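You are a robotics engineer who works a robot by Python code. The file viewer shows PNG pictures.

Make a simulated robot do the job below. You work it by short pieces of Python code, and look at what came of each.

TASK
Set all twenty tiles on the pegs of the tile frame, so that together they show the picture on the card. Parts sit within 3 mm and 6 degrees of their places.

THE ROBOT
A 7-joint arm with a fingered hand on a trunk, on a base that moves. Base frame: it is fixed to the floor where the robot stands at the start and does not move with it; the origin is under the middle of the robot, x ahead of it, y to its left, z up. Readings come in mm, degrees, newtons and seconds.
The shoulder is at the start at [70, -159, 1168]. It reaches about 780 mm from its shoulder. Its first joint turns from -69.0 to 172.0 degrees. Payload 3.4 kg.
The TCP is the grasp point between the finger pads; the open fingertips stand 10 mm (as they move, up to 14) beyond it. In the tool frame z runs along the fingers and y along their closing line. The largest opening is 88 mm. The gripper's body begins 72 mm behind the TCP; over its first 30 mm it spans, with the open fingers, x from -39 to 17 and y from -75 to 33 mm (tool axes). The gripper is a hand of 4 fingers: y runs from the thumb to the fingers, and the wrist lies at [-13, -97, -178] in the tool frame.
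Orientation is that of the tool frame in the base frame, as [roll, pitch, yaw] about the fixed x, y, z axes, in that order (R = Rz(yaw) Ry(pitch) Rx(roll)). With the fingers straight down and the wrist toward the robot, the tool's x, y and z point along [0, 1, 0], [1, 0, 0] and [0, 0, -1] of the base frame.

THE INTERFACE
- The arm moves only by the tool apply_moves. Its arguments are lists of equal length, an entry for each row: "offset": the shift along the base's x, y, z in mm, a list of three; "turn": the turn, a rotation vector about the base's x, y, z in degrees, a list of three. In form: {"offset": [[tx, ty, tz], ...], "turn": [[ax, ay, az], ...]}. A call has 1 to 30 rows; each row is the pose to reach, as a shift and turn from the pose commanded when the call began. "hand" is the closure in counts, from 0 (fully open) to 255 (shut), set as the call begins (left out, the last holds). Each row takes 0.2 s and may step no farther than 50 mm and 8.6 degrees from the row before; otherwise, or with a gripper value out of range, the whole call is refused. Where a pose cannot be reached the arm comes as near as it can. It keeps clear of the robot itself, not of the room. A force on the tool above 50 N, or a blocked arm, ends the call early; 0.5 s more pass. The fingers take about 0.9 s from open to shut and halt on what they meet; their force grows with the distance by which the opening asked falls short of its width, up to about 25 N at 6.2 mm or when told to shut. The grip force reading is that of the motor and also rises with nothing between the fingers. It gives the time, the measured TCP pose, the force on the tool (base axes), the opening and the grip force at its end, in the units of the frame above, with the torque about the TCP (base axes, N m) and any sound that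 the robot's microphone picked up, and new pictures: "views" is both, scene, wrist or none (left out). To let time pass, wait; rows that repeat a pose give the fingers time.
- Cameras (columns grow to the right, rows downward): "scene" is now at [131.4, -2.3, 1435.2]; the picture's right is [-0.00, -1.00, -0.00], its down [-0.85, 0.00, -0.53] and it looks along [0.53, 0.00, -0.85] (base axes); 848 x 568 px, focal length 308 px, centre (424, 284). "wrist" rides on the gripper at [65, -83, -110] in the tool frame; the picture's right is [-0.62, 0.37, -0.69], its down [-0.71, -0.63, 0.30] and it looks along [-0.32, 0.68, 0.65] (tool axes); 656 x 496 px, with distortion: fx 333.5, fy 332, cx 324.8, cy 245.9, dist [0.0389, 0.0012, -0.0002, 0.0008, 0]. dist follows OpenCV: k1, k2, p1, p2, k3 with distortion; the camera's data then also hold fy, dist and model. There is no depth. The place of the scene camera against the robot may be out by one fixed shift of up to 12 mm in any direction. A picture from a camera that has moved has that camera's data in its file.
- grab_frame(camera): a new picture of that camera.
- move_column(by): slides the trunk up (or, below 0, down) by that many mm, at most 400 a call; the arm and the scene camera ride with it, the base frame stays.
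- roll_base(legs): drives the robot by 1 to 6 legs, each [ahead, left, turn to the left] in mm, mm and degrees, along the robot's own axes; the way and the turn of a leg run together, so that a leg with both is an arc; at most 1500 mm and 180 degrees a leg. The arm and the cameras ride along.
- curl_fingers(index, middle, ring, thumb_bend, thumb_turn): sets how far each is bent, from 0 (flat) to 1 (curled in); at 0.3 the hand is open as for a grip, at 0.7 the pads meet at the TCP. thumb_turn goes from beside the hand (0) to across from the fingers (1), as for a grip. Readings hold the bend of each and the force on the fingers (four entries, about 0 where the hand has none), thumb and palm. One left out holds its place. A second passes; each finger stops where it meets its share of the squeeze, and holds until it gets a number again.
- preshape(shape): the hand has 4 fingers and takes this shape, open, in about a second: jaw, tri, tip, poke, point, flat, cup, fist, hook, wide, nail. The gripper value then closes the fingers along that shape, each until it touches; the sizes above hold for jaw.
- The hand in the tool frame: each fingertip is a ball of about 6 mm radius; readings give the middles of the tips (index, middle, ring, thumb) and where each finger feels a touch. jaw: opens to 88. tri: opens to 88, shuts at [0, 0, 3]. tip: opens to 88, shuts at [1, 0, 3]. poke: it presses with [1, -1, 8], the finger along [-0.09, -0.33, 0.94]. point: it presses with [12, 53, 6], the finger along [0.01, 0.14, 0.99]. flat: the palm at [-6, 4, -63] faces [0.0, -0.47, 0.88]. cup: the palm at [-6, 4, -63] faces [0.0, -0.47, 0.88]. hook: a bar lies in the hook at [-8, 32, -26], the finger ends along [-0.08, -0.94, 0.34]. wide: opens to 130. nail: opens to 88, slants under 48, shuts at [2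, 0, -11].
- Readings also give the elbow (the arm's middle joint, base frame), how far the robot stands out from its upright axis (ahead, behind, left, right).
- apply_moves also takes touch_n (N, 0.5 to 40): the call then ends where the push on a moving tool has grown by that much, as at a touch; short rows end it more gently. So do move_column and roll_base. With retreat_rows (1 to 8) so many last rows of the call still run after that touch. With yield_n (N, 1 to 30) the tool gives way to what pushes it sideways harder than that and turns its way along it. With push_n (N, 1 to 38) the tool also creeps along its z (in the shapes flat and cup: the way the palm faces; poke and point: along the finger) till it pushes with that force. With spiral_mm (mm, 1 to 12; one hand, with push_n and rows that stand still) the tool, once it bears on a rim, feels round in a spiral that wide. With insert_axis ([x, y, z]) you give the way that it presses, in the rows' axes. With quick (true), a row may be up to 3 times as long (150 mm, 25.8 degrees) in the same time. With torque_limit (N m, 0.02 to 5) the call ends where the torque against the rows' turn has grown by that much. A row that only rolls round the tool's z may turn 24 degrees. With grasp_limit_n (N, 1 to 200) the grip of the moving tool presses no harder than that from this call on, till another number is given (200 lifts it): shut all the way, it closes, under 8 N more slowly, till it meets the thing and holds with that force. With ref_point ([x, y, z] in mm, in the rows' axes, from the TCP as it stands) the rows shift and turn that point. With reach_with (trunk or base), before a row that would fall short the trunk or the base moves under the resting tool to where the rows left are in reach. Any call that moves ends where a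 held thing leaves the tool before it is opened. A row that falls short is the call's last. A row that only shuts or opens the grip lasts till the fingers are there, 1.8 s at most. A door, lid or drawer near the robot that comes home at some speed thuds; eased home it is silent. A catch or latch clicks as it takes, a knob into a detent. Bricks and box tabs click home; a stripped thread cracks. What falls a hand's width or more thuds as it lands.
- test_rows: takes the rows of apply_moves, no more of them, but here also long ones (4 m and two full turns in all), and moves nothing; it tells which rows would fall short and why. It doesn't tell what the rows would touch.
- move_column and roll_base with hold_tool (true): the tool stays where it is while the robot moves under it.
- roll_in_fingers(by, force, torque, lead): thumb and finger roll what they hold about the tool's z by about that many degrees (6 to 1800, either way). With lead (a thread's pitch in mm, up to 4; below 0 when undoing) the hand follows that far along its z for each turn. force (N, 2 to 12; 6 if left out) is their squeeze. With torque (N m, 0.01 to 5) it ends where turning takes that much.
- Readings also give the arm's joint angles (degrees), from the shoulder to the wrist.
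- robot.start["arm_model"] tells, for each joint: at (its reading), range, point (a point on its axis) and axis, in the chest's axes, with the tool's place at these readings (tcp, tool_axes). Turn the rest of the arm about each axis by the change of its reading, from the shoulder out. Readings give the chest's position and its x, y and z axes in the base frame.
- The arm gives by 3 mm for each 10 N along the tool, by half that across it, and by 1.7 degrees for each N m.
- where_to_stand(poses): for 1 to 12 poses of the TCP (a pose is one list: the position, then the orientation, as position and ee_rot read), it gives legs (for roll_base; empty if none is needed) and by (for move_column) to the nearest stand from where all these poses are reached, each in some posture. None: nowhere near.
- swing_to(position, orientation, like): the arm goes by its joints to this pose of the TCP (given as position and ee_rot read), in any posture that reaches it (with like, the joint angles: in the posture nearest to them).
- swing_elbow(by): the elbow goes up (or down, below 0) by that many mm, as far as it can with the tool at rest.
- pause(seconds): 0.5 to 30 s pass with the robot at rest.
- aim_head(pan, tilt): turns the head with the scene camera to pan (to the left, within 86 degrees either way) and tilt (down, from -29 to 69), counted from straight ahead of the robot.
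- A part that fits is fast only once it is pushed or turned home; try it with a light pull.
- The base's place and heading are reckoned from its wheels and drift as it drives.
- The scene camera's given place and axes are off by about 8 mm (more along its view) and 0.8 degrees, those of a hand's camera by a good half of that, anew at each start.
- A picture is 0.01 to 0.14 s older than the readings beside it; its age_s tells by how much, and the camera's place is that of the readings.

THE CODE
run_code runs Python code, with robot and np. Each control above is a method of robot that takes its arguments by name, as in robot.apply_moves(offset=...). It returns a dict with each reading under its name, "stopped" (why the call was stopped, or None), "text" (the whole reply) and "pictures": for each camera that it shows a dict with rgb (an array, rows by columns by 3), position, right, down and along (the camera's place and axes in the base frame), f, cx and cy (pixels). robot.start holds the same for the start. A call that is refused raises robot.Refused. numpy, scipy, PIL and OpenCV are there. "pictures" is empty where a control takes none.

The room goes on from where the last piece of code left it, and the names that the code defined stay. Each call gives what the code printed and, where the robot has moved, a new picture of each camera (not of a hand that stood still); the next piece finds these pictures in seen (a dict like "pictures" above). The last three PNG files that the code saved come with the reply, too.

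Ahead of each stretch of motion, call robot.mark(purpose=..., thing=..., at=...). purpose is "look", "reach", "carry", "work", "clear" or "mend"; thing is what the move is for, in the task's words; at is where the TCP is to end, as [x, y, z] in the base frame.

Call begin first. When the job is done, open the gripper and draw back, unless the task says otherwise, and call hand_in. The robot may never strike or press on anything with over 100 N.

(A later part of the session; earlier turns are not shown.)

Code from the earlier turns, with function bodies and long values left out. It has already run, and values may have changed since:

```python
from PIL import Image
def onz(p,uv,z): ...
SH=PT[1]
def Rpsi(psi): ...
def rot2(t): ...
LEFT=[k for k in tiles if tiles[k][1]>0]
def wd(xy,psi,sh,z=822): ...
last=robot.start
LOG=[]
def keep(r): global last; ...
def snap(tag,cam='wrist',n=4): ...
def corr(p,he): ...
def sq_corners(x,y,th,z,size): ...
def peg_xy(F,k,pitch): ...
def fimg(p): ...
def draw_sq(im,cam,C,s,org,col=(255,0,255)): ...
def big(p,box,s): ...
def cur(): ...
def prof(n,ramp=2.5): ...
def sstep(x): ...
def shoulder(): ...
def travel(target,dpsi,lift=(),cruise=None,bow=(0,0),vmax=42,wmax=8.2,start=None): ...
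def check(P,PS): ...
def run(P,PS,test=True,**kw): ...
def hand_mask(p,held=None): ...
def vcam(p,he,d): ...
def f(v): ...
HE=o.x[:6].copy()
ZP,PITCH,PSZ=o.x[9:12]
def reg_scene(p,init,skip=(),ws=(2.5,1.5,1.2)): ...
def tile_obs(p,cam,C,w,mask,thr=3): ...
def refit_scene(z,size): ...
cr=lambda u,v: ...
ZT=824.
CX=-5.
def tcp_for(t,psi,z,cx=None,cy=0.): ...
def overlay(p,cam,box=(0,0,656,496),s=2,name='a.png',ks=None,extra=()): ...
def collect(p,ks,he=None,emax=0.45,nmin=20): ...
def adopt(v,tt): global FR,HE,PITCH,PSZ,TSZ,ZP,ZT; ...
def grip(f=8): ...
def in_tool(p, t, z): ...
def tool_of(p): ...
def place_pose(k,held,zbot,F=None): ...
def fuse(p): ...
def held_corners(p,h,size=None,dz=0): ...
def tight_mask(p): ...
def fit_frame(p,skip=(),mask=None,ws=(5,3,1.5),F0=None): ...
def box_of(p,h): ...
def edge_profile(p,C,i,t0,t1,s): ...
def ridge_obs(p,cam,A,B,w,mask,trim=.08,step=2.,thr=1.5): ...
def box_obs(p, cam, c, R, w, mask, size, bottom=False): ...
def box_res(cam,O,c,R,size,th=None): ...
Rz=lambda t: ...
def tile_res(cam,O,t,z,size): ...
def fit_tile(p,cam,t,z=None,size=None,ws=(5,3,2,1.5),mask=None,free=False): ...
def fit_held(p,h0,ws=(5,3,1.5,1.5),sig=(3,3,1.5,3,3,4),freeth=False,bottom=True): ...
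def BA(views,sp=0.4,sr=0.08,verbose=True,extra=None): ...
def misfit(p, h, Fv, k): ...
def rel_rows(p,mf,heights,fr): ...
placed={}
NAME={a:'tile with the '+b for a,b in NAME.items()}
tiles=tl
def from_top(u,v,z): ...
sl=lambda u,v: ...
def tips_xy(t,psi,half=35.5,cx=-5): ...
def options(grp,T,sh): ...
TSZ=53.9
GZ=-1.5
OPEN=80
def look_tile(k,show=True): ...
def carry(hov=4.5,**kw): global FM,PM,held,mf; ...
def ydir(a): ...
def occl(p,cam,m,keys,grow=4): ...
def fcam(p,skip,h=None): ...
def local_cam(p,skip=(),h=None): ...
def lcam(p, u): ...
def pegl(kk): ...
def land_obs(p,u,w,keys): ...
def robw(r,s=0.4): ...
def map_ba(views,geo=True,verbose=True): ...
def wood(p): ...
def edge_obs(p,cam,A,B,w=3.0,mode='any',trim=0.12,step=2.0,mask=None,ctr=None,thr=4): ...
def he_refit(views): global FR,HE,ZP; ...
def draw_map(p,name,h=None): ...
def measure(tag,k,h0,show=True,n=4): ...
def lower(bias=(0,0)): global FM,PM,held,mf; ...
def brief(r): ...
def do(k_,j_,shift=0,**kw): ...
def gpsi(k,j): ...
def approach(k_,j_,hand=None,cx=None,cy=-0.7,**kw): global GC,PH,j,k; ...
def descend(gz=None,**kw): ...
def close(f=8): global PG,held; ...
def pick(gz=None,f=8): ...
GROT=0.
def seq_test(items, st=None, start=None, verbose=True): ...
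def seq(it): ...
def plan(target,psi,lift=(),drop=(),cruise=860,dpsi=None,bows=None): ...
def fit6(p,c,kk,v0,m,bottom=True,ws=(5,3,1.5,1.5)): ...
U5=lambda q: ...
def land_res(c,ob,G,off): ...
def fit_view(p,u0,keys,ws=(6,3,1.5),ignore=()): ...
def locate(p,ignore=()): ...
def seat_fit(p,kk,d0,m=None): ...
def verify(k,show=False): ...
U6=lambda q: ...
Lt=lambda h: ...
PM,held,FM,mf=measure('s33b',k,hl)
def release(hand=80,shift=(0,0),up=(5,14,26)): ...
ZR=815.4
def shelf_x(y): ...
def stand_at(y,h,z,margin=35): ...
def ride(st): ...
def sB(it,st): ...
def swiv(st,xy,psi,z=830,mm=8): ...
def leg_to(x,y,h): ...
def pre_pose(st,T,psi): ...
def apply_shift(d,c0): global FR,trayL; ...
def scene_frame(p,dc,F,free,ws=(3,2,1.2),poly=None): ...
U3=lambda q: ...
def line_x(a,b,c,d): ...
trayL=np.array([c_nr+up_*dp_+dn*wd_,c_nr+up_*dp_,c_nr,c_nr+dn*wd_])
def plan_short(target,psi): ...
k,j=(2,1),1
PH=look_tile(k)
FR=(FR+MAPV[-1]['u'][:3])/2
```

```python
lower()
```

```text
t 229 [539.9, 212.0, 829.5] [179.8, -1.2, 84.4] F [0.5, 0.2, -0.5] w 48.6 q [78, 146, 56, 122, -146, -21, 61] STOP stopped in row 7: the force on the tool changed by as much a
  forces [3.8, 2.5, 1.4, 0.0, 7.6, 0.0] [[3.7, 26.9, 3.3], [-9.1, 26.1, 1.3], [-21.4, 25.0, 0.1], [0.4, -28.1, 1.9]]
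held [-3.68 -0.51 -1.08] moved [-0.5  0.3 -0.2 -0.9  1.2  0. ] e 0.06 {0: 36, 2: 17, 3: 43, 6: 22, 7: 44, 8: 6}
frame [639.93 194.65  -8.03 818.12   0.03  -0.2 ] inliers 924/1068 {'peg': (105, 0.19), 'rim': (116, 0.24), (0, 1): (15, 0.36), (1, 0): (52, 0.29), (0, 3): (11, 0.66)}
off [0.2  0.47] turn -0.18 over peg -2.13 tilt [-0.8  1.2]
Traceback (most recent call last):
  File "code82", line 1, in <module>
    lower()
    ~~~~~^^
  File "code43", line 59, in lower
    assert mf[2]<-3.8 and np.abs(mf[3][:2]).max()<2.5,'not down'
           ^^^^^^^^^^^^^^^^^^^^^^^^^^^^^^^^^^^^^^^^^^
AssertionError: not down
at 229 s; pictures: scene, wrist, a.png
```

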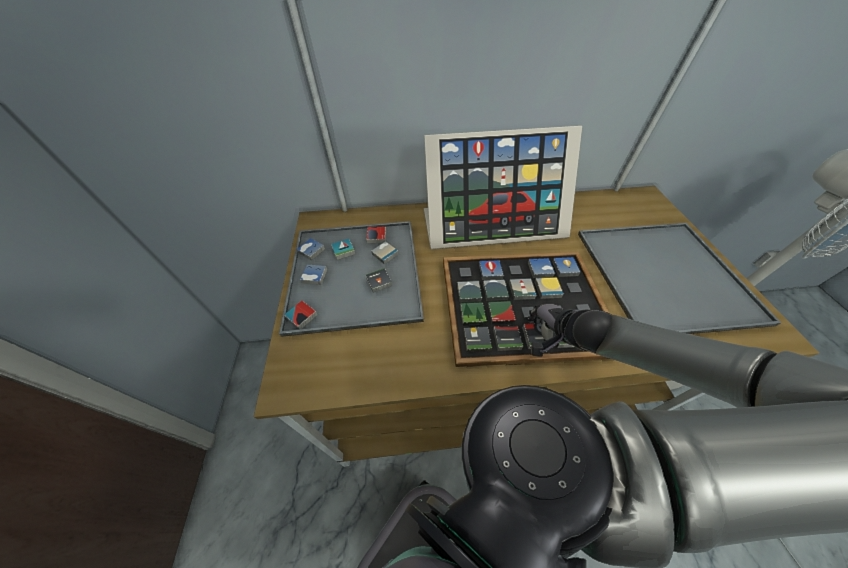

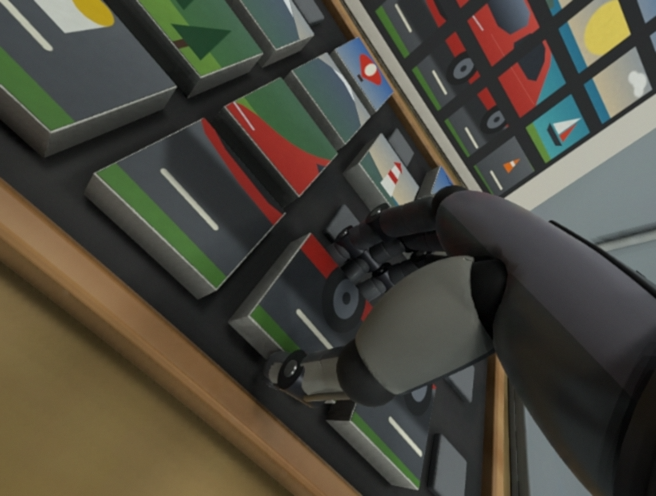

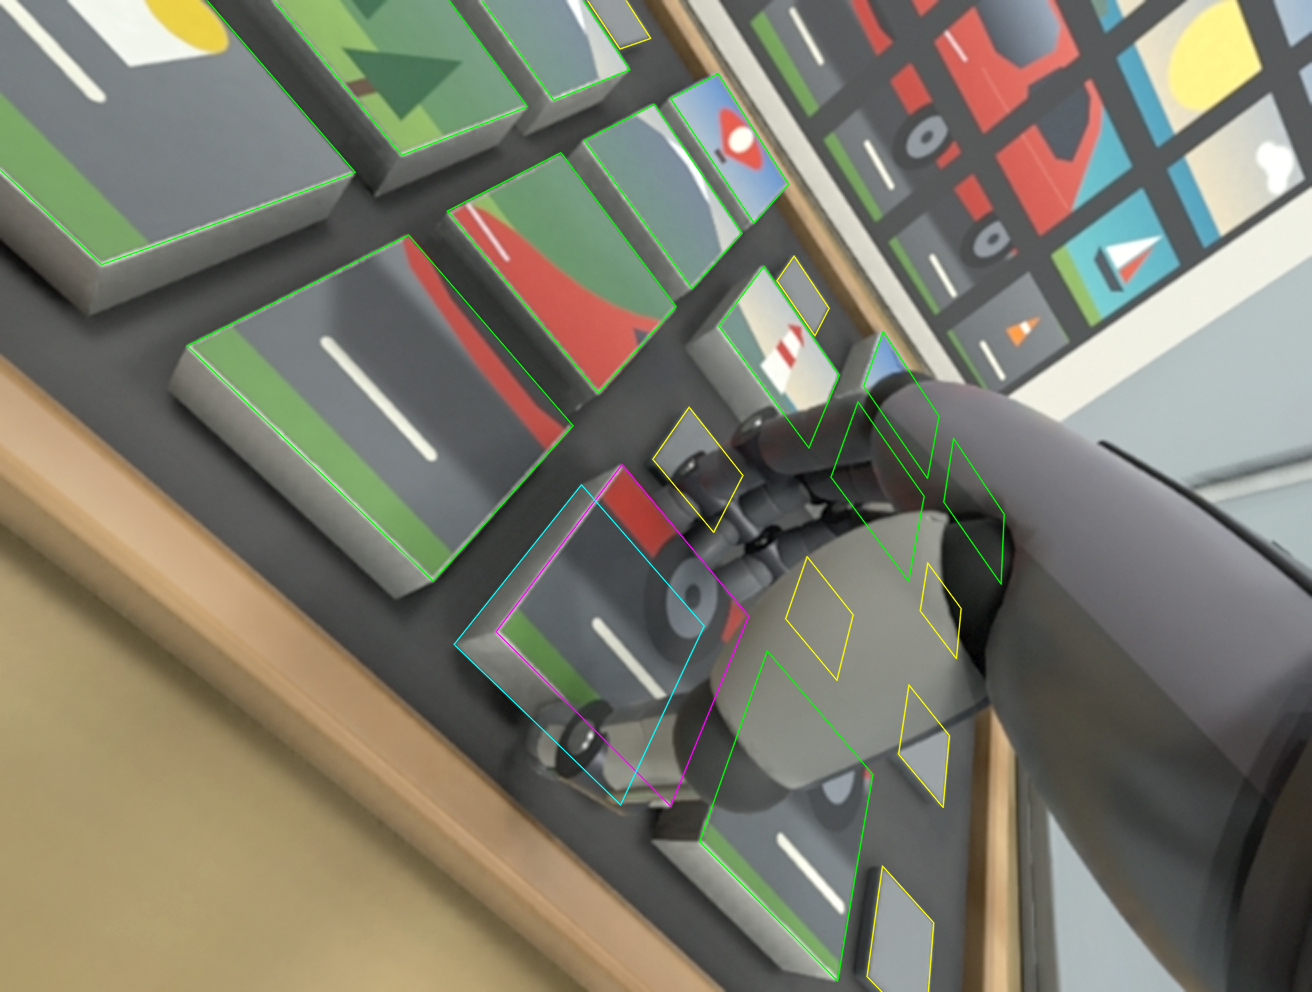

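```python
def lower_more(fr=.5,tn=3):
    global PM,held,FM,mf
    hs=[a for a in (-2,-3.6,-5,-6.2,-7.3,-8.4) if a<mf[2]-.8]
    r=keep(robot.apply_moves(**rel_rows(PM,mf,hs,[fr]*len(hs)),touch_n=tn)); brief(r); print('  forces',r['finger forces'],r.get('touch'))
    PM,held,FM,mf=measure('s%d%d'%k,k,held,n=3)
    assert mf[2]<-3.8 and np.abs(mf[3][:2]).max()<2.5,'not down'
lower_more()
```

```text
t 231 [539.3, 212.5, 826.9] [-179.7, -0.8, 84.4] F [0.2, 0.5, 1.2] w 48.5 q [78, 145, 56, 121, -146, -21, 60] STOP stopped in row 5: the force on the tool changed by as much a
  forces [4.1, 2.1, 1.4, 0.1, 7.0, 0.0] [[5.1, 27.1, 3.2], [-8.7, 25.6, 2.5], [-23.1, 26.6, 0.2], [-0.3, -27.2, 2.7]]
held [-3.41 -0.09 -1.22] moved [ 0.3  0.4 -0.1  0.2 -0.6 -0. ] e 0.06 {0: 39, 2: 18, 3: 43, 6: 22, 7: 44, 8: 5}
frame [639.57 194.44  -8.04 818.13   0.03  -0.17] inliers 896/1052 {'peg': (100, 0.23), 'rim': (112, 0.21), (0, 1): (16, 0.45), (1, 1): (96, 0.27), (1, 0): (43, 0.29), (0, 3): (14, 0.41)}
off [0.13 0.48] turn -0.21 over peg -5.71 tilt [0.2 0.4]
at 231 s; pictures: scene, wrist, a.png
```

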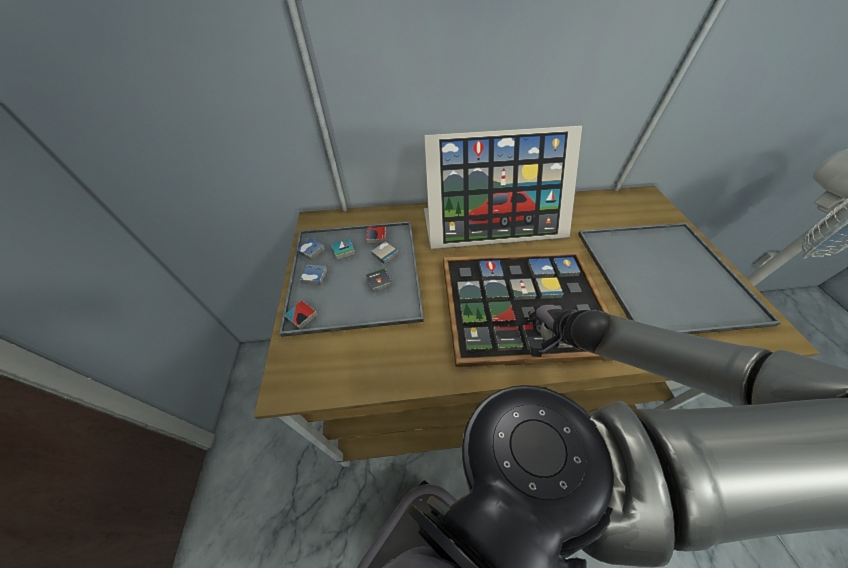

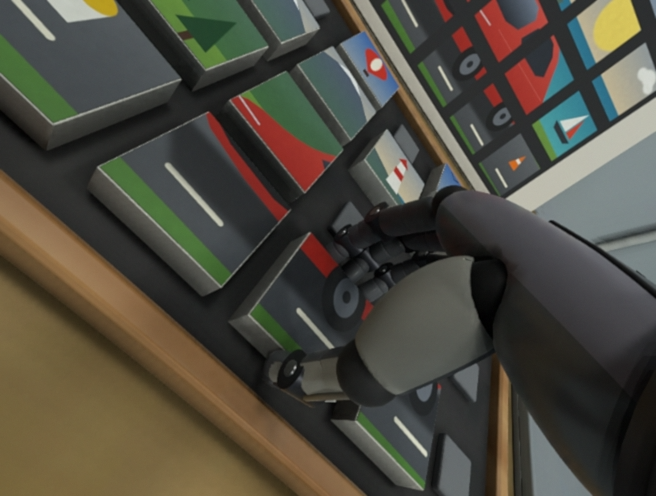

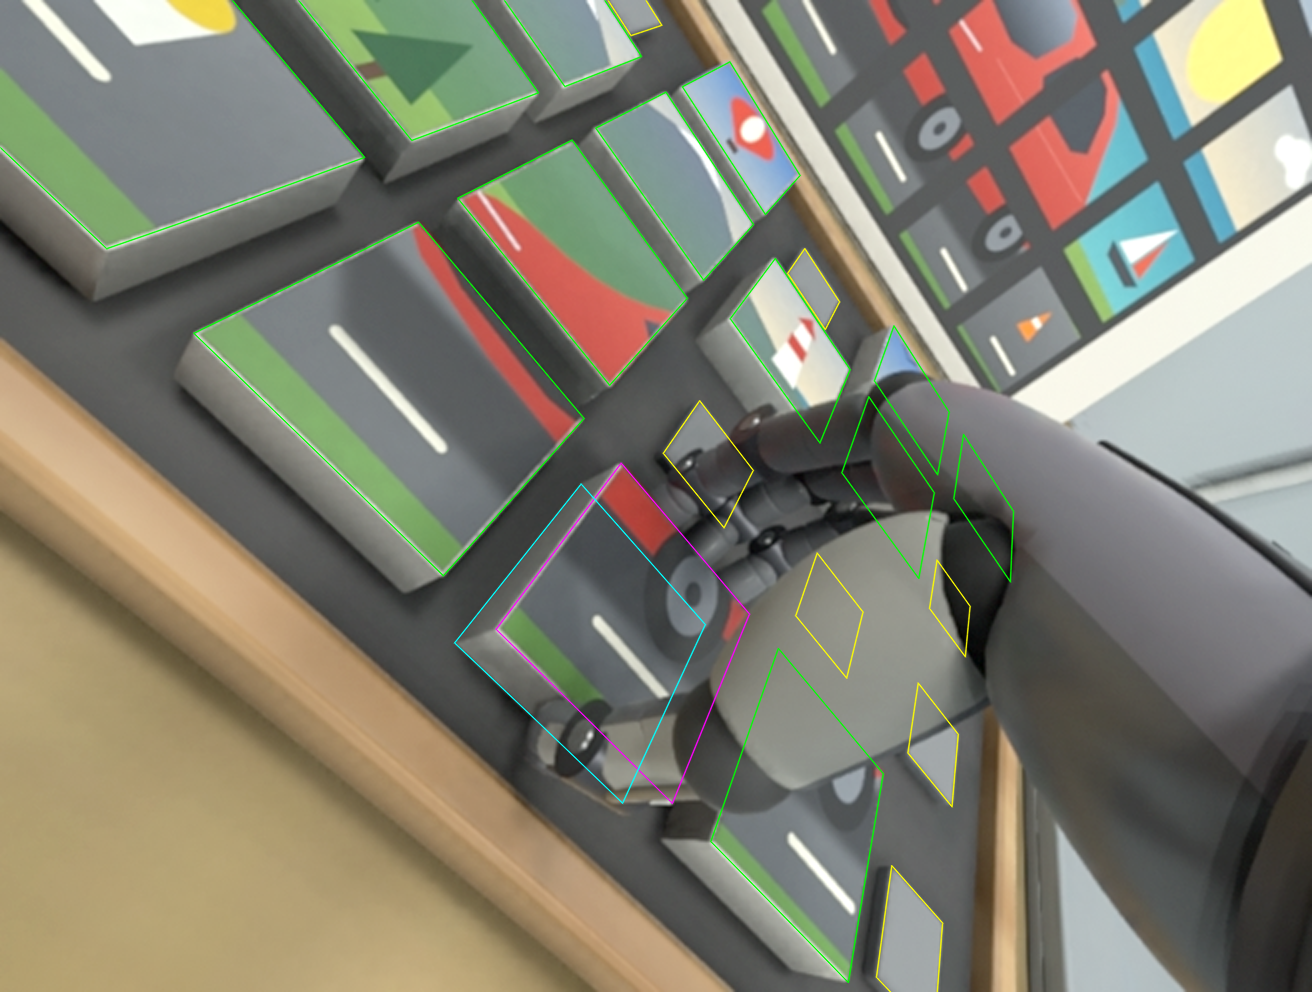

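```python
release(hand=90); verify(k)
```

```text
t 232 [537.7, 212.0, 826.0] [-179.7, -0.8, 84.3] F [0.7, -0.2, -0.6] w 56.0 q [78, 145, 56, 121, -146, -21, 60] 
  tips y [34.1, 34.2, 34.0, -35.1] forces [0.0, 0.0, 0.1, 0.0, 0.0, 0.0] None
 t 233 [538.2, 211.4, 851.6] [-179.7, -0.8, 84.3] F [0.0, 0.2, 0.3] w 56.0 q [72, 146, 61, 124, -141, -20, 60] 
frame [639.14 194.95  -8.05 817.86   0.05  -0.14] inliers 1034/1158 {'peg': (137, 0.22), 'rim': (111, 0.18), (0, 1): (35, 0.26), (1, 0): (78, 0.27), (0, 3): (13, 0.42)}
SEATED (3, 2) dx dy top turn [-0.53 -0.29 10.87  0.11] e 0.07 100
at 233 s; pictures: scene, wrist
```

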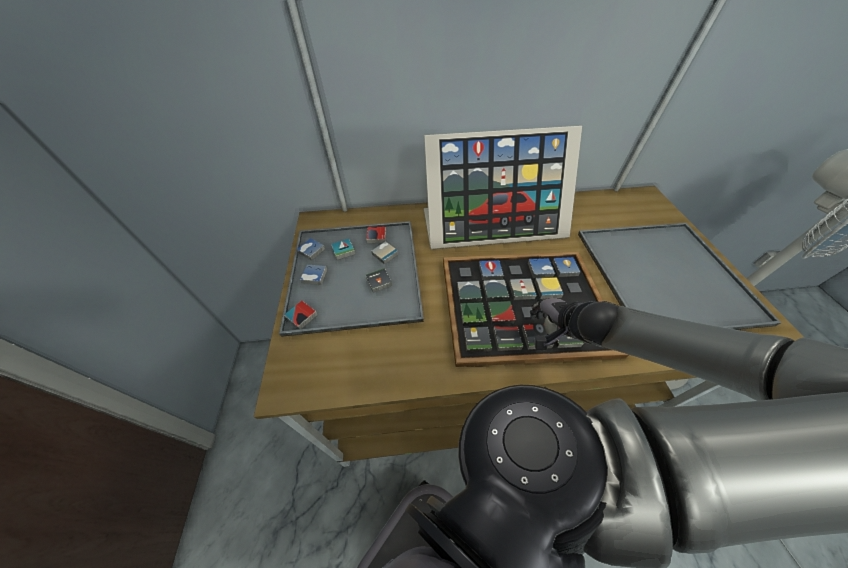

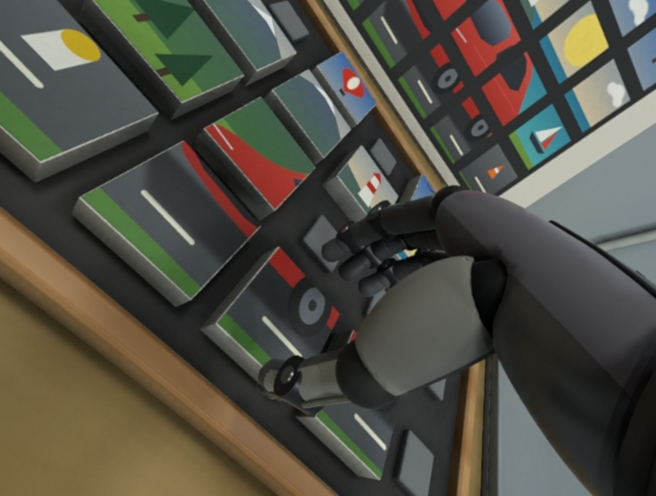

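```python
print(CX,GZ,GROT,OPEN,SH,LEFT,trayL, last['robot x, y, heading'], last['chest position'], shoulder())
print(last['text'])
```

```text
-5.0 -1.5 0.0 80 [  69.6 -157.     0.5] [(0, 0), (2, 4), (2, 2), (1, 4), (0, 2), (2, 0), (3, 4), (2, 3), (3, 2), (2, 1)] [[1004.02884002  756.47923304]
 [ 985.73031318  438.05215968]
 [ 643.8537962   457.69821728]
 [ 662.15232305  776.12529064]] [113.6, 511.9, 40.6] [110.5, 508.9, 1168.5] [ 265.87247  435.73759 1168.8027 ]
time: 233.1
position: [538.2, 211.4, 851.6]
ee_rot: [-179.7, -0.8, 84.3]
contact_force: [0.0, 0.2, 0.3]
wrist_torque: [0.0, 0.02, -0.02]
grip_width: 56.0
gripper_force: 0.1
shape: jaw
bend: [0.44, 0.45, 0.44, 0.45, 0.99]
finger forces: [0.0, 0.1, 0.1, 0.0, 0.0, 0.1]
fingertips: [[4.6, 34.1, 3.3], [-8.7, 34.2, 2.9], [-22.9, 34.4, 0.4], [0.3, -35.1, 1.5]]
joint angles: [72.5, 146.3, 61.3, 123.9, -141.3, -20.5, 59.7]
elbow: [224.1, 164.7, 1221.4]
joints allow a turn about the tool's z of: [140.0, -210.0]
trunk travel left (down, up): [-792.0, 48.0]
robot x, y, heading: [113.6, 511.9, 40.6]
stands out: [259.0, 251.0, 258.0, 569.0]
chest position: [110.5, 508.9, 1168.5]
chest axes: [[0.7562, 0.6544, 0.001], [-0.6544, 0.7561, 0.0017], [0.0003, -0.0019, 1.0]]
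head pan, tilt: [-51.9, 51.9]
at 233 s; pictures: none, as the robot has not moved
```

```python
cam=corr(PH,HE)
im=big(PH,(0,0,656,496),2)
REM=[o for o in tiles if o not in placed]
newt={}
for o in REM:
    v,O,e=fit_tile(PH,cam,tiles[o],ws=(14,9,5,3,2,1.5) if o==(2,3) else (7,4,2,1.5))
    if v is None: print(o,'none'); continue
    print(o,v[:3].round(1),'moved',(v[:3]-tiles[o]).round(1),[int((O[:,0]==i).sum()) for i in range(4)],'e %.2f'%e); newt[o]=v[:3]
    draw_sq(im,cam,sq_corners(*v[:3],ZT,TSZ),2,(0,0))
draw_sq(im,cam,np.c_[trayL,[ZR]*4],2,(0,0),(0,255,0))
Image.fromarray(im).save('a.png')
```

```text
(0, 0) none
(2, 4) [913.5 637.6  13.6] moved [1.2 1.2 0.3] [24, 24, 24, 15] e 0.13
(2, 2) [953.  539.2  79.3] moved [-2.4  0.3 -1.2] [0, 18, 13, 21] e 0.18
(1, 4) [875.4 521.9  34.4] moved [-1.2  0.4  0.6] [10, 23, 9, 3] e 0.18
(0, 2) [832.2 717.4 163.5] moved [1.  1.8 0.1] [29, 9, 48, 26] e 0.07
(3, 4) none
(2, 3) [706.5 744.6 131.5] moved [1.3 4.3 0.3] [10, 19, 60, 60] e 0.10
at 233 s; pictures: a.png
```

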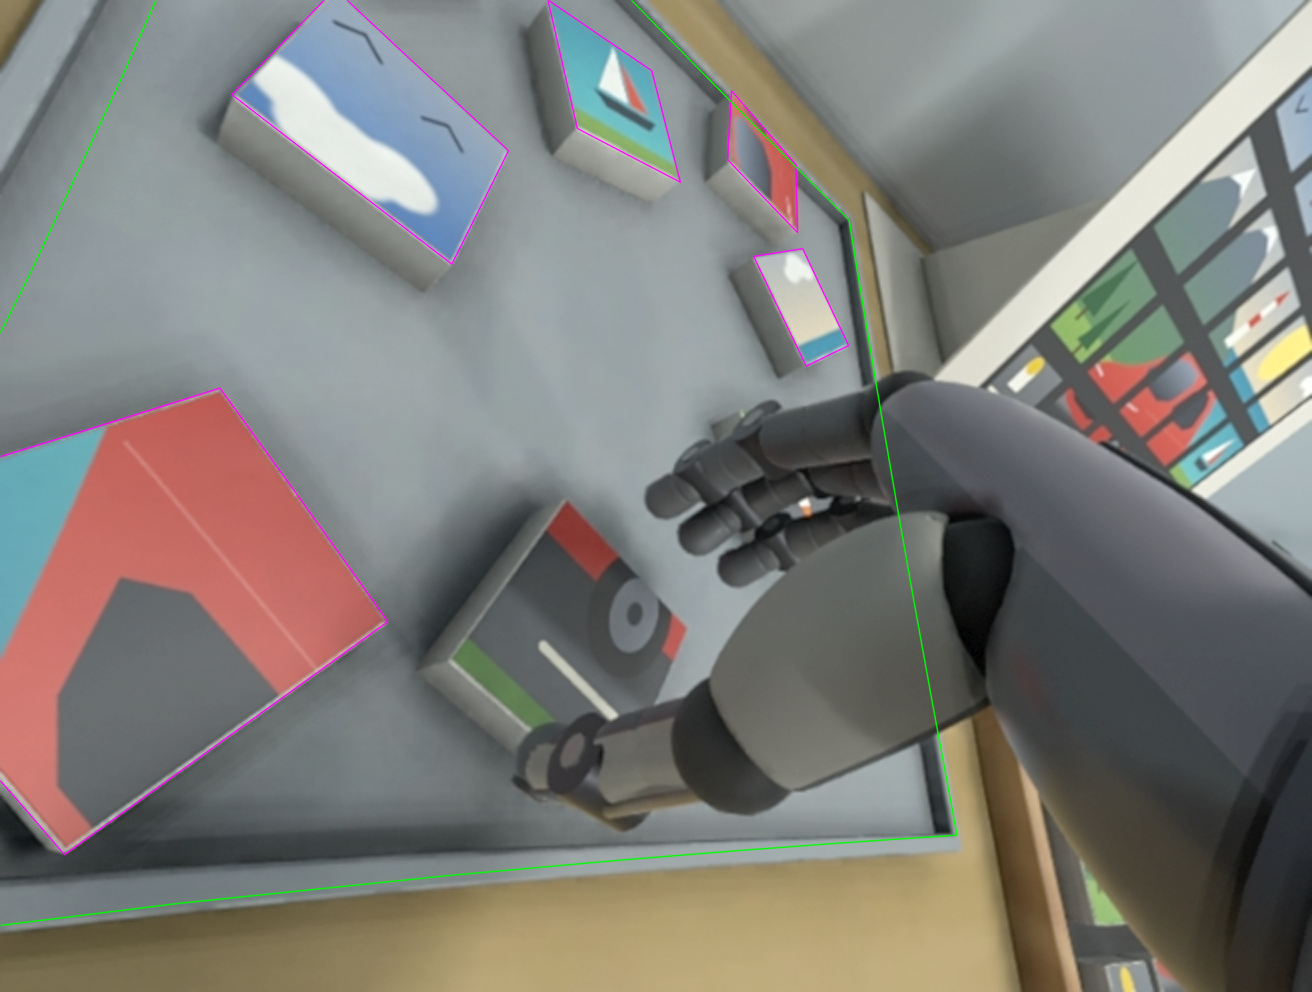

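```python
for o in newt: tiles[o]=newt[o]
a=big(PH,(0,0,110,130),6); b=big(PH,(290,0,460,200),4); c=big(PH,(0,390,500,496),2.6)
W=1340; im=np.zeros((800+276,W,3),np.uint8); im[:780,:660]=a; im[:800,660:]=b; im[800:800+c.shape[0],:c.shape[1]]=c
Image.fromarray(im).save('a.png')
```

```text
at 233 s; pictures: a.png
```

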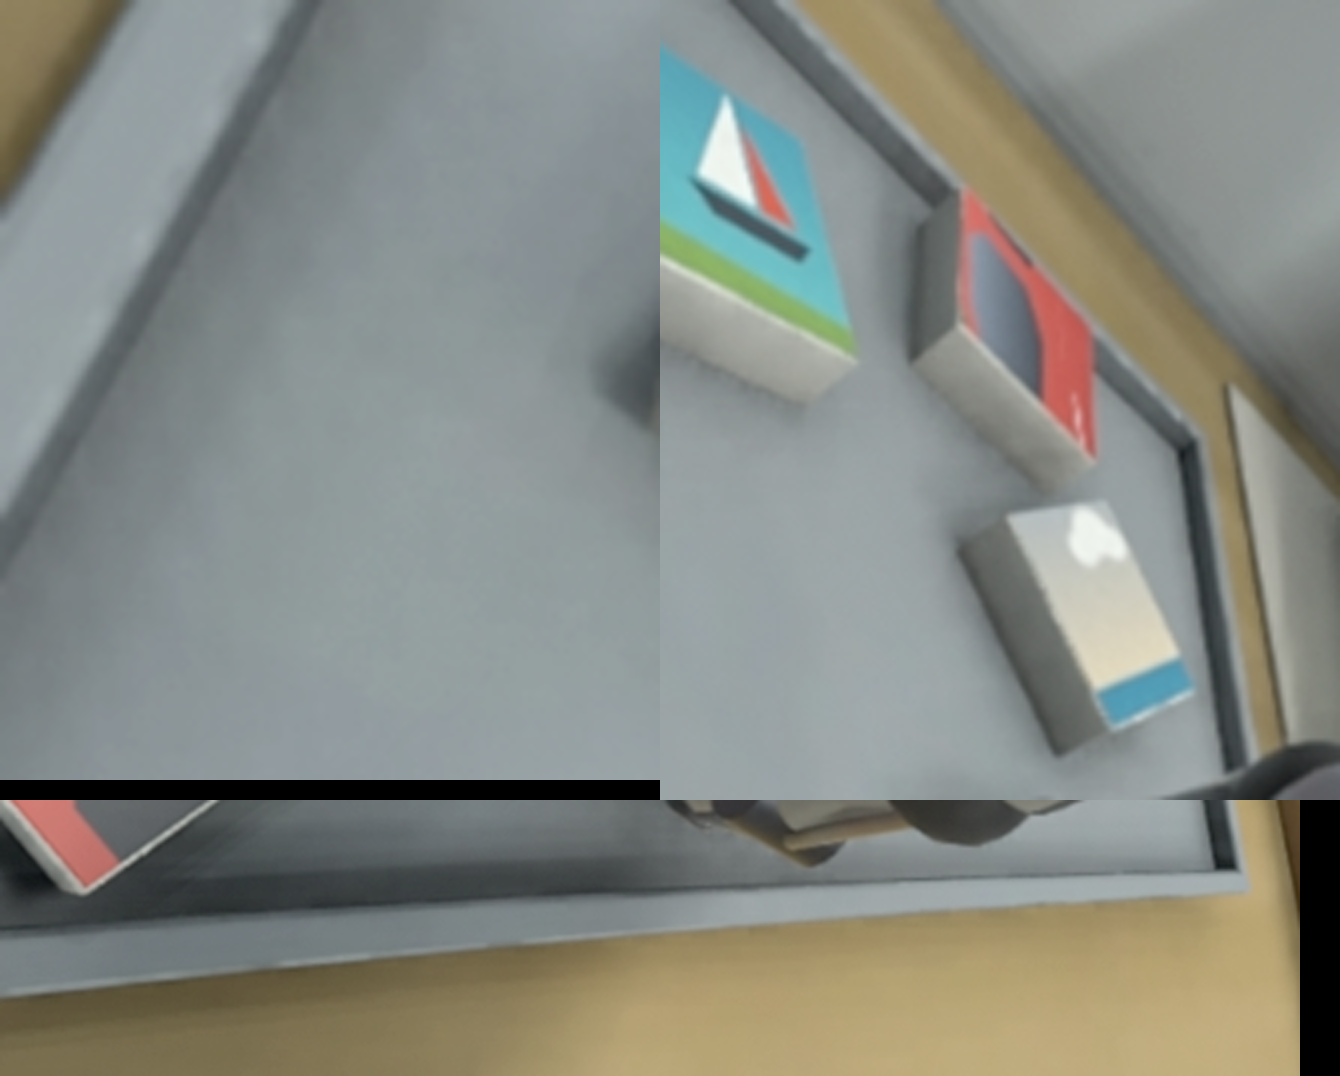

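```python
def px(uv,org,s): return (np.array(uv,float)+.5)/s-.5+org
L=onz(cam,px([(295,0),(150,250),(0,515)],(0,0),6),ZR); Lb=onz(cam,px([(325,0),(0,570)],(0,0),6),ZT-16)
N=onz(cam,px([(0,138),(500,98),(900,83),(1238,72)],(0,390),2.6),ZR)
Fa=onz(cam,px([(112,0),(290,185),(437,335),(537,440)],(290,0),4),ZR); Fb=onz(cam,px([(68,0),(272,207),(437,372),(517,452)],(290,0),4),ZT-16)
Rr=onz(cam,px([(537,440),(588,755)],(290,0),4),ZR)
for n_,v in (('L',L),('Lb',Lb),('N',N),('F',Fa),('Fb',Fb),('R',Rr)): print(n_,v[:,:2].round(1).tolist())
print(trayL.round(1))
for o in REM: print(o,tiles[o].round(1),sq_corners(*tiles[o],ZT,54)[:,:2].round().tolist())
```

```text
L [[826.7, 774.0], [800.7, 776.2], [777.4, 777.9]]
Lb [[837.6, 773.4], [779.8, 778.0]]
N [[665.2, 751.8], [662.0, 699.0], [655.2, 614.6], [644.0, 461.7]]
F [[999.4, 617.0], [995.0, 555.4], [990.7, 491.1], [985.2, 438.6]]
Fb [[1003.8, 622.5], [998.4, 552.0], [992.7, 478.1], [989.0, 435.0]]
R [[985.2, 438.6], [868.1, 445.9]]
[[1004.   756.5]
 [ 985.7  438.1]
 [ 643.9  457.7]
 [ 662.2  776.1]]
(0, 0) [930.3 726.3  47.4] [[929.0, 764.0], [968.0, 728.0], [932.0, 688.0], [892.0, 725.0]]
(2, 4) [913.5 637.6  13.6] [[933.0, 670.0], [946.0, 618.0], [894.0, 605.0], [881.0, 657.0]]
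(2, 2) [953.  539.2  79.3] [[931.0, 571.0], [984.0, 561.0], [974.0, 508.0], [921.0, 518.0]]
(1, 4) [875.4 521.9  34.4] [[882.0, 559.0], [913.0, 515.0], [868.0, 484.0], [838.0, 529.0]]
(0, 2) [832.2 717.4 163.5] [[799.0, 699.0], [814.0, 751.0], [866.0, 736.0], [850.0, 684.0]]
(3, 4) [ 778.4  546.4 -164.9] [[759.0, 513.0], [745.0, 565.0], [797.0, 579.0], [812.0, 527.0]]
(2, 3) [706.5 744.6 131.5] [[668.0, 747.0], [709.0, 783.0], [745.0, 742.0], [704.0, 706.0]]
at 233 s; pictures: none, as the robot has not moved
```

```python
trayL=np.array([[1009.8,760.5],[985.2,438.6],[644.0,461.7],[667.8,786.3]])
for y,h,z in((600,40,1100),(580,40,1100),(560,40,1100)):
    st=stand_at(y,h,z,28); st[:2]+=[-3,10]; sh=np.r_[st[:2]+rot2(st[2])@[70,-157.],st[3]]
    print('STAND',st.round(),'shoulder',sh.round()); 
    if y==600: options(REM,trayL,sh)
    print({o:(round(wd(tcp_for(tiles[o],gpsi(o,jj),0)[:2],gpsi(o,jj),sh)),round(wd(peg_xy(FR,o,68),FR[2]+2+90*jj,sh))) for o,jj in(((2,2),3),((2,3),3),((2,4),0),((3,4),3),((1,4),3),((0,2),3),((0,0),0))})
```

```text
STAND [ 184.  610.   40. 1100.] shoulder [ 338.  535. 1100.]
(0, 0) [930. 726.  47.]
    j 0 psi   47 ->  -8 reach 557 404 rim [ 0.  9. 17. 59.] {}
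    j 3 psi  -43 -> -98 reach 578 451 rim [37. 45. 54.  8.] {}
(2, 4) [913. 638.  14.]
    j 0 psi   14 ->  -8 reach 499 503 rim [ 50.  46.  41. 116.] {}
    j 3 psi  -76 -> -98 reach 583 460 rim [60. 74. 87. 87.] {}
(2, 2) [953. 539.  79.]
    j 3 psi  -11 -> -98 reach 527 373 rim [-3. -1.  0. 69.] {}
(1, 4) [875. 522.  34.]
    j 0 psi   34 ->  -8 reach 482 535 rim [88. 80. 71. 52.] {(2, 2): 2}
    j 3 psi  -56 -> -98 reach 486 507 rim [ 48.  39.  31. 101.] {}
(0, 2) [832. 717. 163.]
    j 3 psi   73 -> -98 reach 497 489 rim [14. 17. 19. 84.] {}
(3, 4) [ 778.  546. -165.]
    j 0 psi -165 ->  -8 reach 542 478 rim [67. 80. 82. 94.] {}
    j 2 psi   15 -> 172 reach 365 549 rim [109.  95.  82.  81.] {}
    j 3 psi  105 -> -98 reach 494 418 rim [101. 114. 127.  52.] {}
(2, 3) [707. 745. 132.]
    j 0 psi  132 ->  -8 reach 476 444 rim [ 3.  5. -5. 58.] {}
    j 1 psi -138 ->  82 reach 527 571 rim [18.  8. -2. 11.] {}
    j 2 psi  -48 -> 172 reach 415 548 rim [50. 58. 49.  4.] {}
    j 3 psi   42 -> -98 reach 348 413 rim [ 0. 10. 20.  7.] {}
{(2, 2): (528, 370), (2, 3): (347, 411), (2, 4): (499, 506), (3, 4): (490, 417), (1, 4): (491, 504), (0, 2): (492, 486), (0, 0): (554, 405)}
STAND [ 182.  590.   40. 1100.] shoulder [ 336.  515. 1100.]
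{(2, 2): (531, 359), (2, 3): (357, 397), (2, 4): (504, 488), (3, 4): (489, 400), (1, 4): (495, 491), (0, 2): (498, 477), (0, 0): (560, 396)}
STAND [ 180.  570.   40. 1100.] shoulder [ 335.  495. 1100.]
{(2, 2): (534, 349), (2, 3): (368, 384), (2, 4): (509, 470), (3, 4): (488, 384), (1, 4): (501, 477), (0, 2): (504, 469), (0, 0): (567, 388)}
at 233 s; pictures: none, as the robot has not moved
```

```python
sc=seen['scene']
print('table corners',onz(sc,np.array([[256,416.],[815,355],[300,212],[655,186]]),803)[:,:2].round().tolist())
print('card foot',onz(sc,np.array([[430,250.],[570,238],[425,211]]),803)[:,:2].round().tolist())
def start_at(st):
    bx,by,bh=last['robot x, y, heading']; p0,_,ps0=cur()
    return np.r_[st[:2]+rot2(st[2]-bh)@(p0[:2]-[bx,by]),p0[2]+st[3]-last['chest position'][2]],ps0+st[2]-bh
for h,z in((40,1100),(38,1100),(38,1110)):
    st=stand_at(600,h,z,28); st[:2]+=[-3,10]; print(st.round())
    for it in ([((2,2),3),((2,3),3),((2,4),0)],[((2,4),0),((3,4),3),((1,4),3)],[((3,4),3),((1,4),3),((0,2),3)],[((1,4),3),((0,2),3),((0,0),0)]):
        s=seq_test(it,st,start_at(st)); print('  ',[a[0] for a in it],s[:200])
```

```text
table corners [[468.0, 820.0], [363.0, -389.0], [1098.0, 767.0], [1001.0, -449.0]]
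card foot [[849.0, 389.0], [817.0, -32.0], [1024.0, 369.0]]
[ 184.  610.   40. 1100.]
   [(2, 2), (2, 3), (2, 4)] ok
   [(2, 4), (3, 4), (1, 4)] ok
   [(3, 4), (1, 4), (0, 2)] [1, 2, 3, 4, 5, 6, 7, 8, 9, 10, 11, 12, 13, 14, 15, 16, 17, 18, 19, 20, 21, 22, 23, 24]row 10 (row 10: joint 2 at its end (1 is at the shoulder); short by 105.0 mm and 8.0 degrees; another posture of 
   [(1, 4), (0, 2), (0, 0)] ok
[ 183.  610.   38. 1100.]
   [(2, 2), (2, 3), (2, 4)] ok
   [(2, 4), (3, 4), (1, 4)] ok
   [(3, 4), (1, 4), (0, 2)] [1, 2, 3, 4, 5, 6, 7, 8, 9, 10, 11, 12, 13, 14, 15, 16, 17, 18, 19, 20, 21, 22, 23, 24]row 10 (row 10: joint 2 at its end (1 is at the shoulder); short by 124.0 mm and 9.0 degrees; another posture of 
   [(1, 4), (0, 2), (0, 0)] ok
[ 183.  610.   38. 1110.]
   [(2, 2), (2, 3), (2, 4)] ok
   [(2, 4), (3, 4), (1, 4)] ok
   [(3, 4), (1, 4), (0, 2)] [1, 2, 3, 4, 5, 6, 7, 8, 9, 10, 11, 12, 13, 14, 15, 16, 17, 18, 19, 20, 21, 22, 23, 24]row 10, 20, 21 (row 10: joint 2 at its end (1 is at the shoulder); short by 114.0 mm and 8.0 degrees; another pos
   [(1, 4), (0, 2), (0, 0)] ok
at 233 s; pictures: scene, wrist
```

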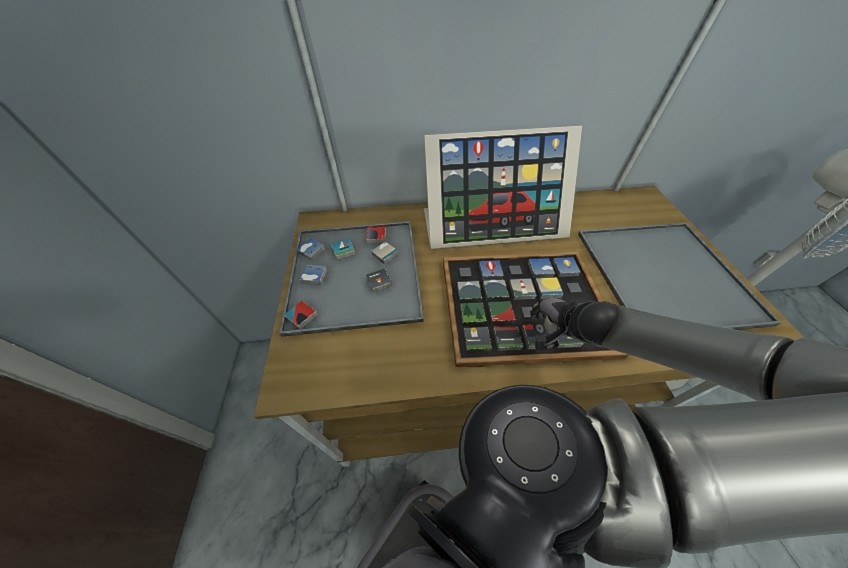

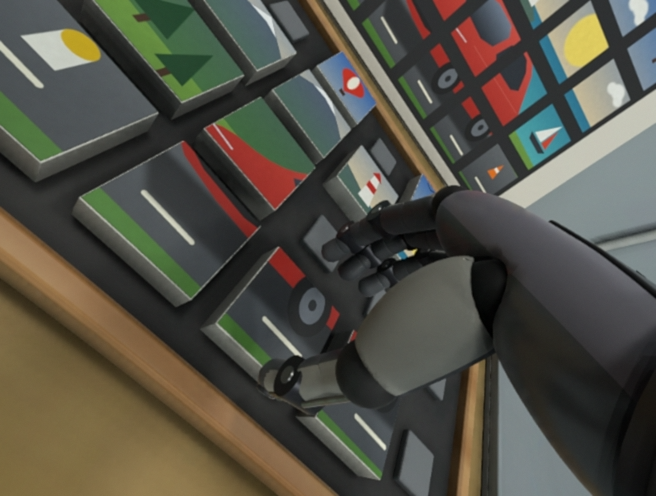

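```python
st=stand_at(600,39,1100,28); st[:2]+=[-3,10]
sc0=snap('preB2','scene',n=4)
p0,R0,ps0=cur(); dz=last['chest position'][2]-st[3]
Tn=tcp_for(tiles[(2,2)],gpsi((2,2),3),ZT-1)
robot.mark(purpose='reach',thing=NAME[(2,2)],at=Tn.round().tolist())
r=keep(robot.apply_moves(offset=[[0,0,z] for z in(14,42,70,80)],turn=[[0,0,0]]*4)); brief(r)
leg=leg_to(*st[:3]); print(leg)
r=keep(robot.roll_base(legs=[leg])); brief(r); print(r['robot x, y, heading'],r['chest position'],r['stopped'])
assert r['stopped'] is None
by=round(st[3]-r['chest position'][2]); print(by, 'tcp will be',r['position'][2]+by); assert r['position'][2]+by>855
r=keep(robot.move_column(by=by)); brief(r); print(r['chest position'],shoulder().round(),r['stopped'])
```

```text
t 234 [540.9, 211.5, 911.7] [-179.7, -0.8, 84.4] F [-0.2, -0.6, 0.6] w 56.0 q [44, 147, 76, 128, -165, -9, 101] 
[116.3, 30.8, -1.6]
 t 236 [602.2, 298.7, 910.2] [-179.3, -0.7, 82.6] F [1.1, -0.1, -0.5] w 56.0 q [43, 147, 76, 128, -165, -9, 101] 
[180.1, 617.1, 39.2] [181.7, 610.1, 1170.0] None
-70 tcp will be 840.2
Traceback (most recent call last):
  File "code92", line 10, in <module>
    by=round(st[3]-r['chest position'][2]); print(by, 'tcp will be',r['position'][2]+by); assert r['position'][2]+by>855
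                                                                                                 ^^^^^^^^^^^^^^^^^^^^^^^
AssertionError
at 236 s; pictures: scene, wrist
```

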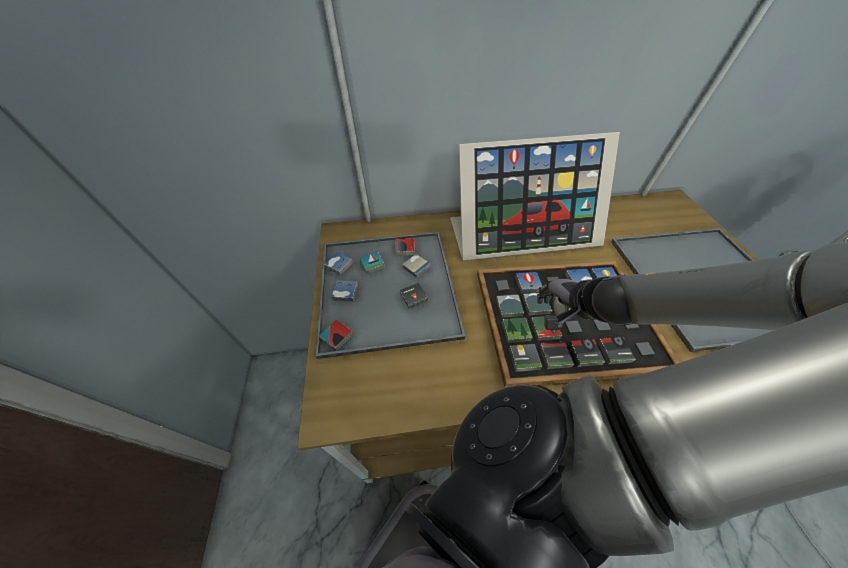

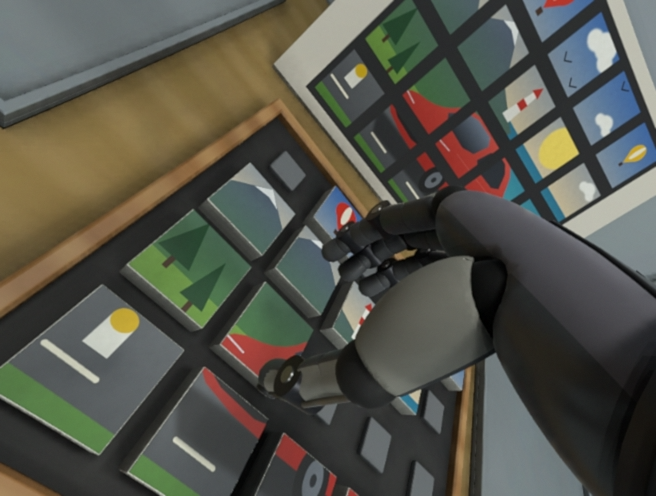

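```python
print(LOG[-2]['text'][-400:])
pB=fuse(snap('B2',n=4)); pB['held']=None; pB['placed']=list(placed); cam=corr(pB,HE)
# hand-picked top corners of seated tiles: (3,0) NW, (3,0) NE, (2,0) SW, (2,0) SE
uv=np.array([[105,284],[183,351],[124,268],[196,329],[257,260],[207,199]],float); X=onz(cam,uv,ZP+10.7)[:,:2]
def cn(kk,sx,sy): return peg_xy(FR,kk,68)+rot2(FR[2])@[27*sx,27*sy]
M=np.array([cn((3,0),1,1),cn((3,0),1,-1),cn((2,0),-1,1),cn((2,0),-1,-1),cn((1,0),-1,-1),cn((1,0),-1,1)])
print((X-M).round(1))
```

```text
is at the shoulder); short by 11.0 mm and 0.0 degrees)
joints allow a turn about the tool's z of: [140.0, -190.0]
trunk travel left (down, up): [-792.0, 48.0]
robot x, y, heading: [113.6, 511.9, 40.6]
stands out: [259.0, 251.0, 258.0, 571.0]
chest position: [110.4, 508.5, 1168.5]
chest axes: [[0.7562, 0.6544, 0.0013], [-0.6544, 0.7562, 0.0019], [0.0003, -0.0022, 1.0]]
head pan, tilt: [-51.9, 51.9]
[[ 0.8  0.6]
 [-0.6  2. ]
 [-1.3  1. ]
 [-0.9  4.3]
 [-5.8  2.6]
 [-0.3  0.7]]
at 236 s; pictures: none, as the robot has not moved
```

```python
FR0=FR.copy(); u=locate(pB); draw_map(pB,'a.png'); print(FR0,u)
c0=FR0[:2]; d=np.r_[u[:2]-FR0[:2],u[2]-FR0[2]]; print(d.round(2))
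```

```text
frame [640.21 195.33  -8.08 817.65  -0.02  -0.05] inliers 821/985 {'peg': (142, 0.12), 'rim': (27, 0.13), (1, 3): (18, 0.37), (0, 4): (11, 0.59), (2, 1): (74, 0.32), (2, 0): (144, 0.37)}
[639.40597307 194.36578042  -8.09414268] [640.21209472 195.33151517  -8.08383581 817.64898816  -0.02179064  -0.04702035]
[0.81 0.97 0.01]
at 236 s; pictures: a.png
```

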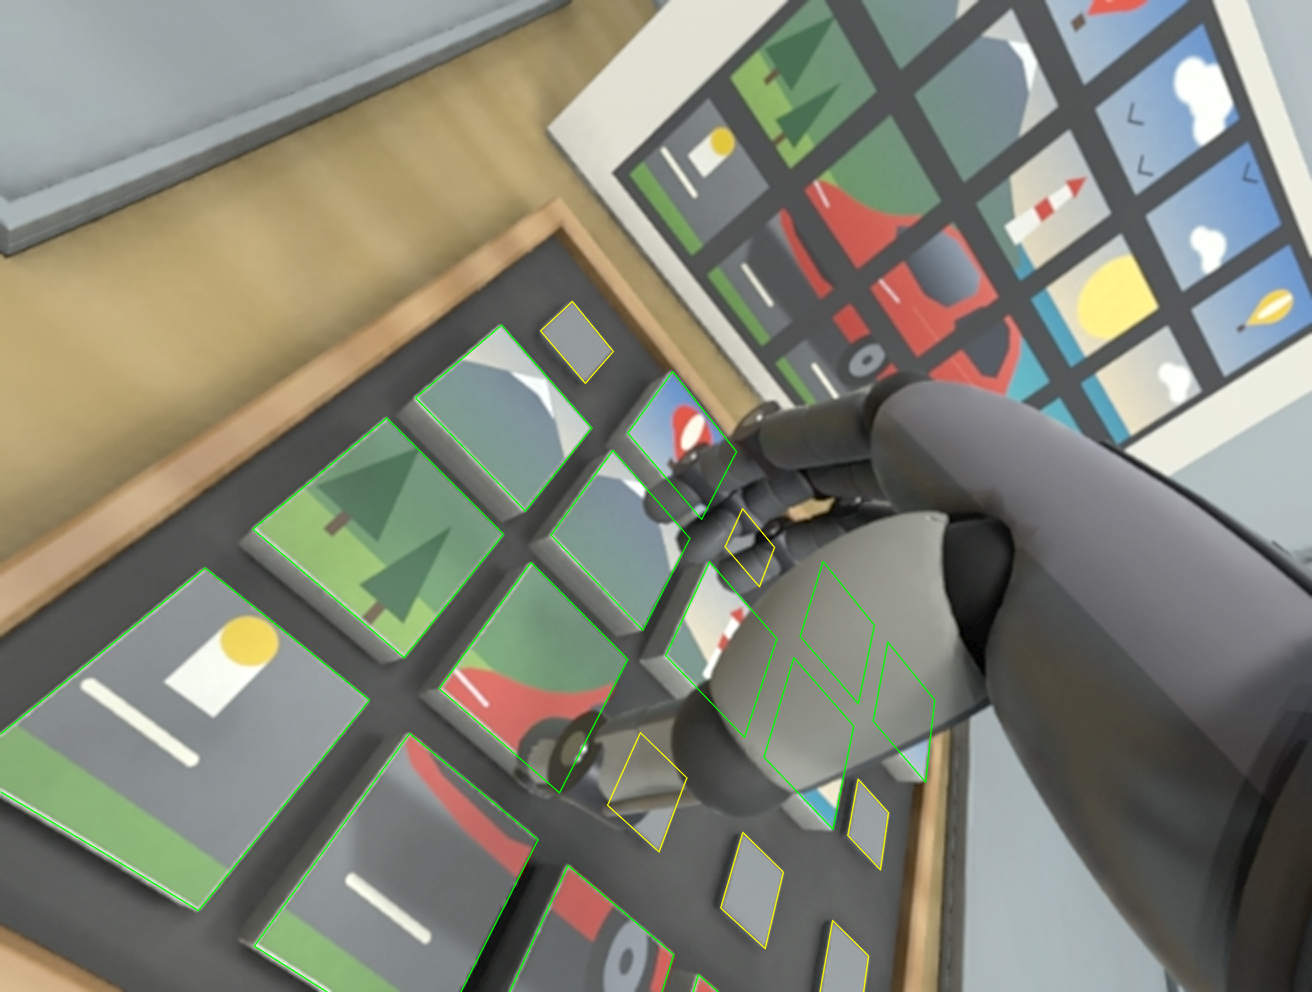

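```python
apply_shift(d,c0)
cb=onz(cam,np.array([[273.5,65.]]),803)[0]; print('card corner',cb.round())
CARDL=np.array([cb[:2],cb[:2]+rot2(-4.3)@[0,-425],cb[:2]+rot2(-4.3)@[180,-425],cb[:2]+rot2(-4.3)@[180,0]])
def card_d(Q):
    q=(Q-CARDL.mean(0))@rot2(-4.3); q=np.abs(q)-[90,212.5]; return np.linalg.norm(np.maximum(q,0),axis=1)+np.minimum(q.max(1),0)
def card_clear(P,PS):
    L=np.array([[-39,50],[20,50],[-39,-57],[28,-57],[28,30],[-33,30],[90,-83],[65,-108],[65,-58],[-63,-97],[37,-97],[-13,-147]],float)
    return min(card_d(p[:2]+L@Rpsi(ps)[:2,:2].T).min() for p,ps in zip(P,PS))
kk=(2,2); psi=gpsi(kk,3); T=tcp_for(tiles[kk],psi,ZT+23+70,-3,1.3); print(T.round(),psi,shoulder().round())
for b in (0,-30,-60,-90):
    try: P,PS=plan(T,psi,cruise=912,bows=(b,)); print(b,'card',round(card_clear(P,PS)))
    except RuntimeError as e: print(b,e)
```

```text
card corner [879. 386. 803.]
[953. 543. 916.] -10.647858044147938 [ 335.  533. 1170.]
path rows 13 bow 0 wrist 300-526 turn -3
0 card 25
-30 b-30 d 294-526; 
-60 b-60 d 279-526; 
-90 b-90 d 260-526;
at 236 s; pictures: scene, wrist
```

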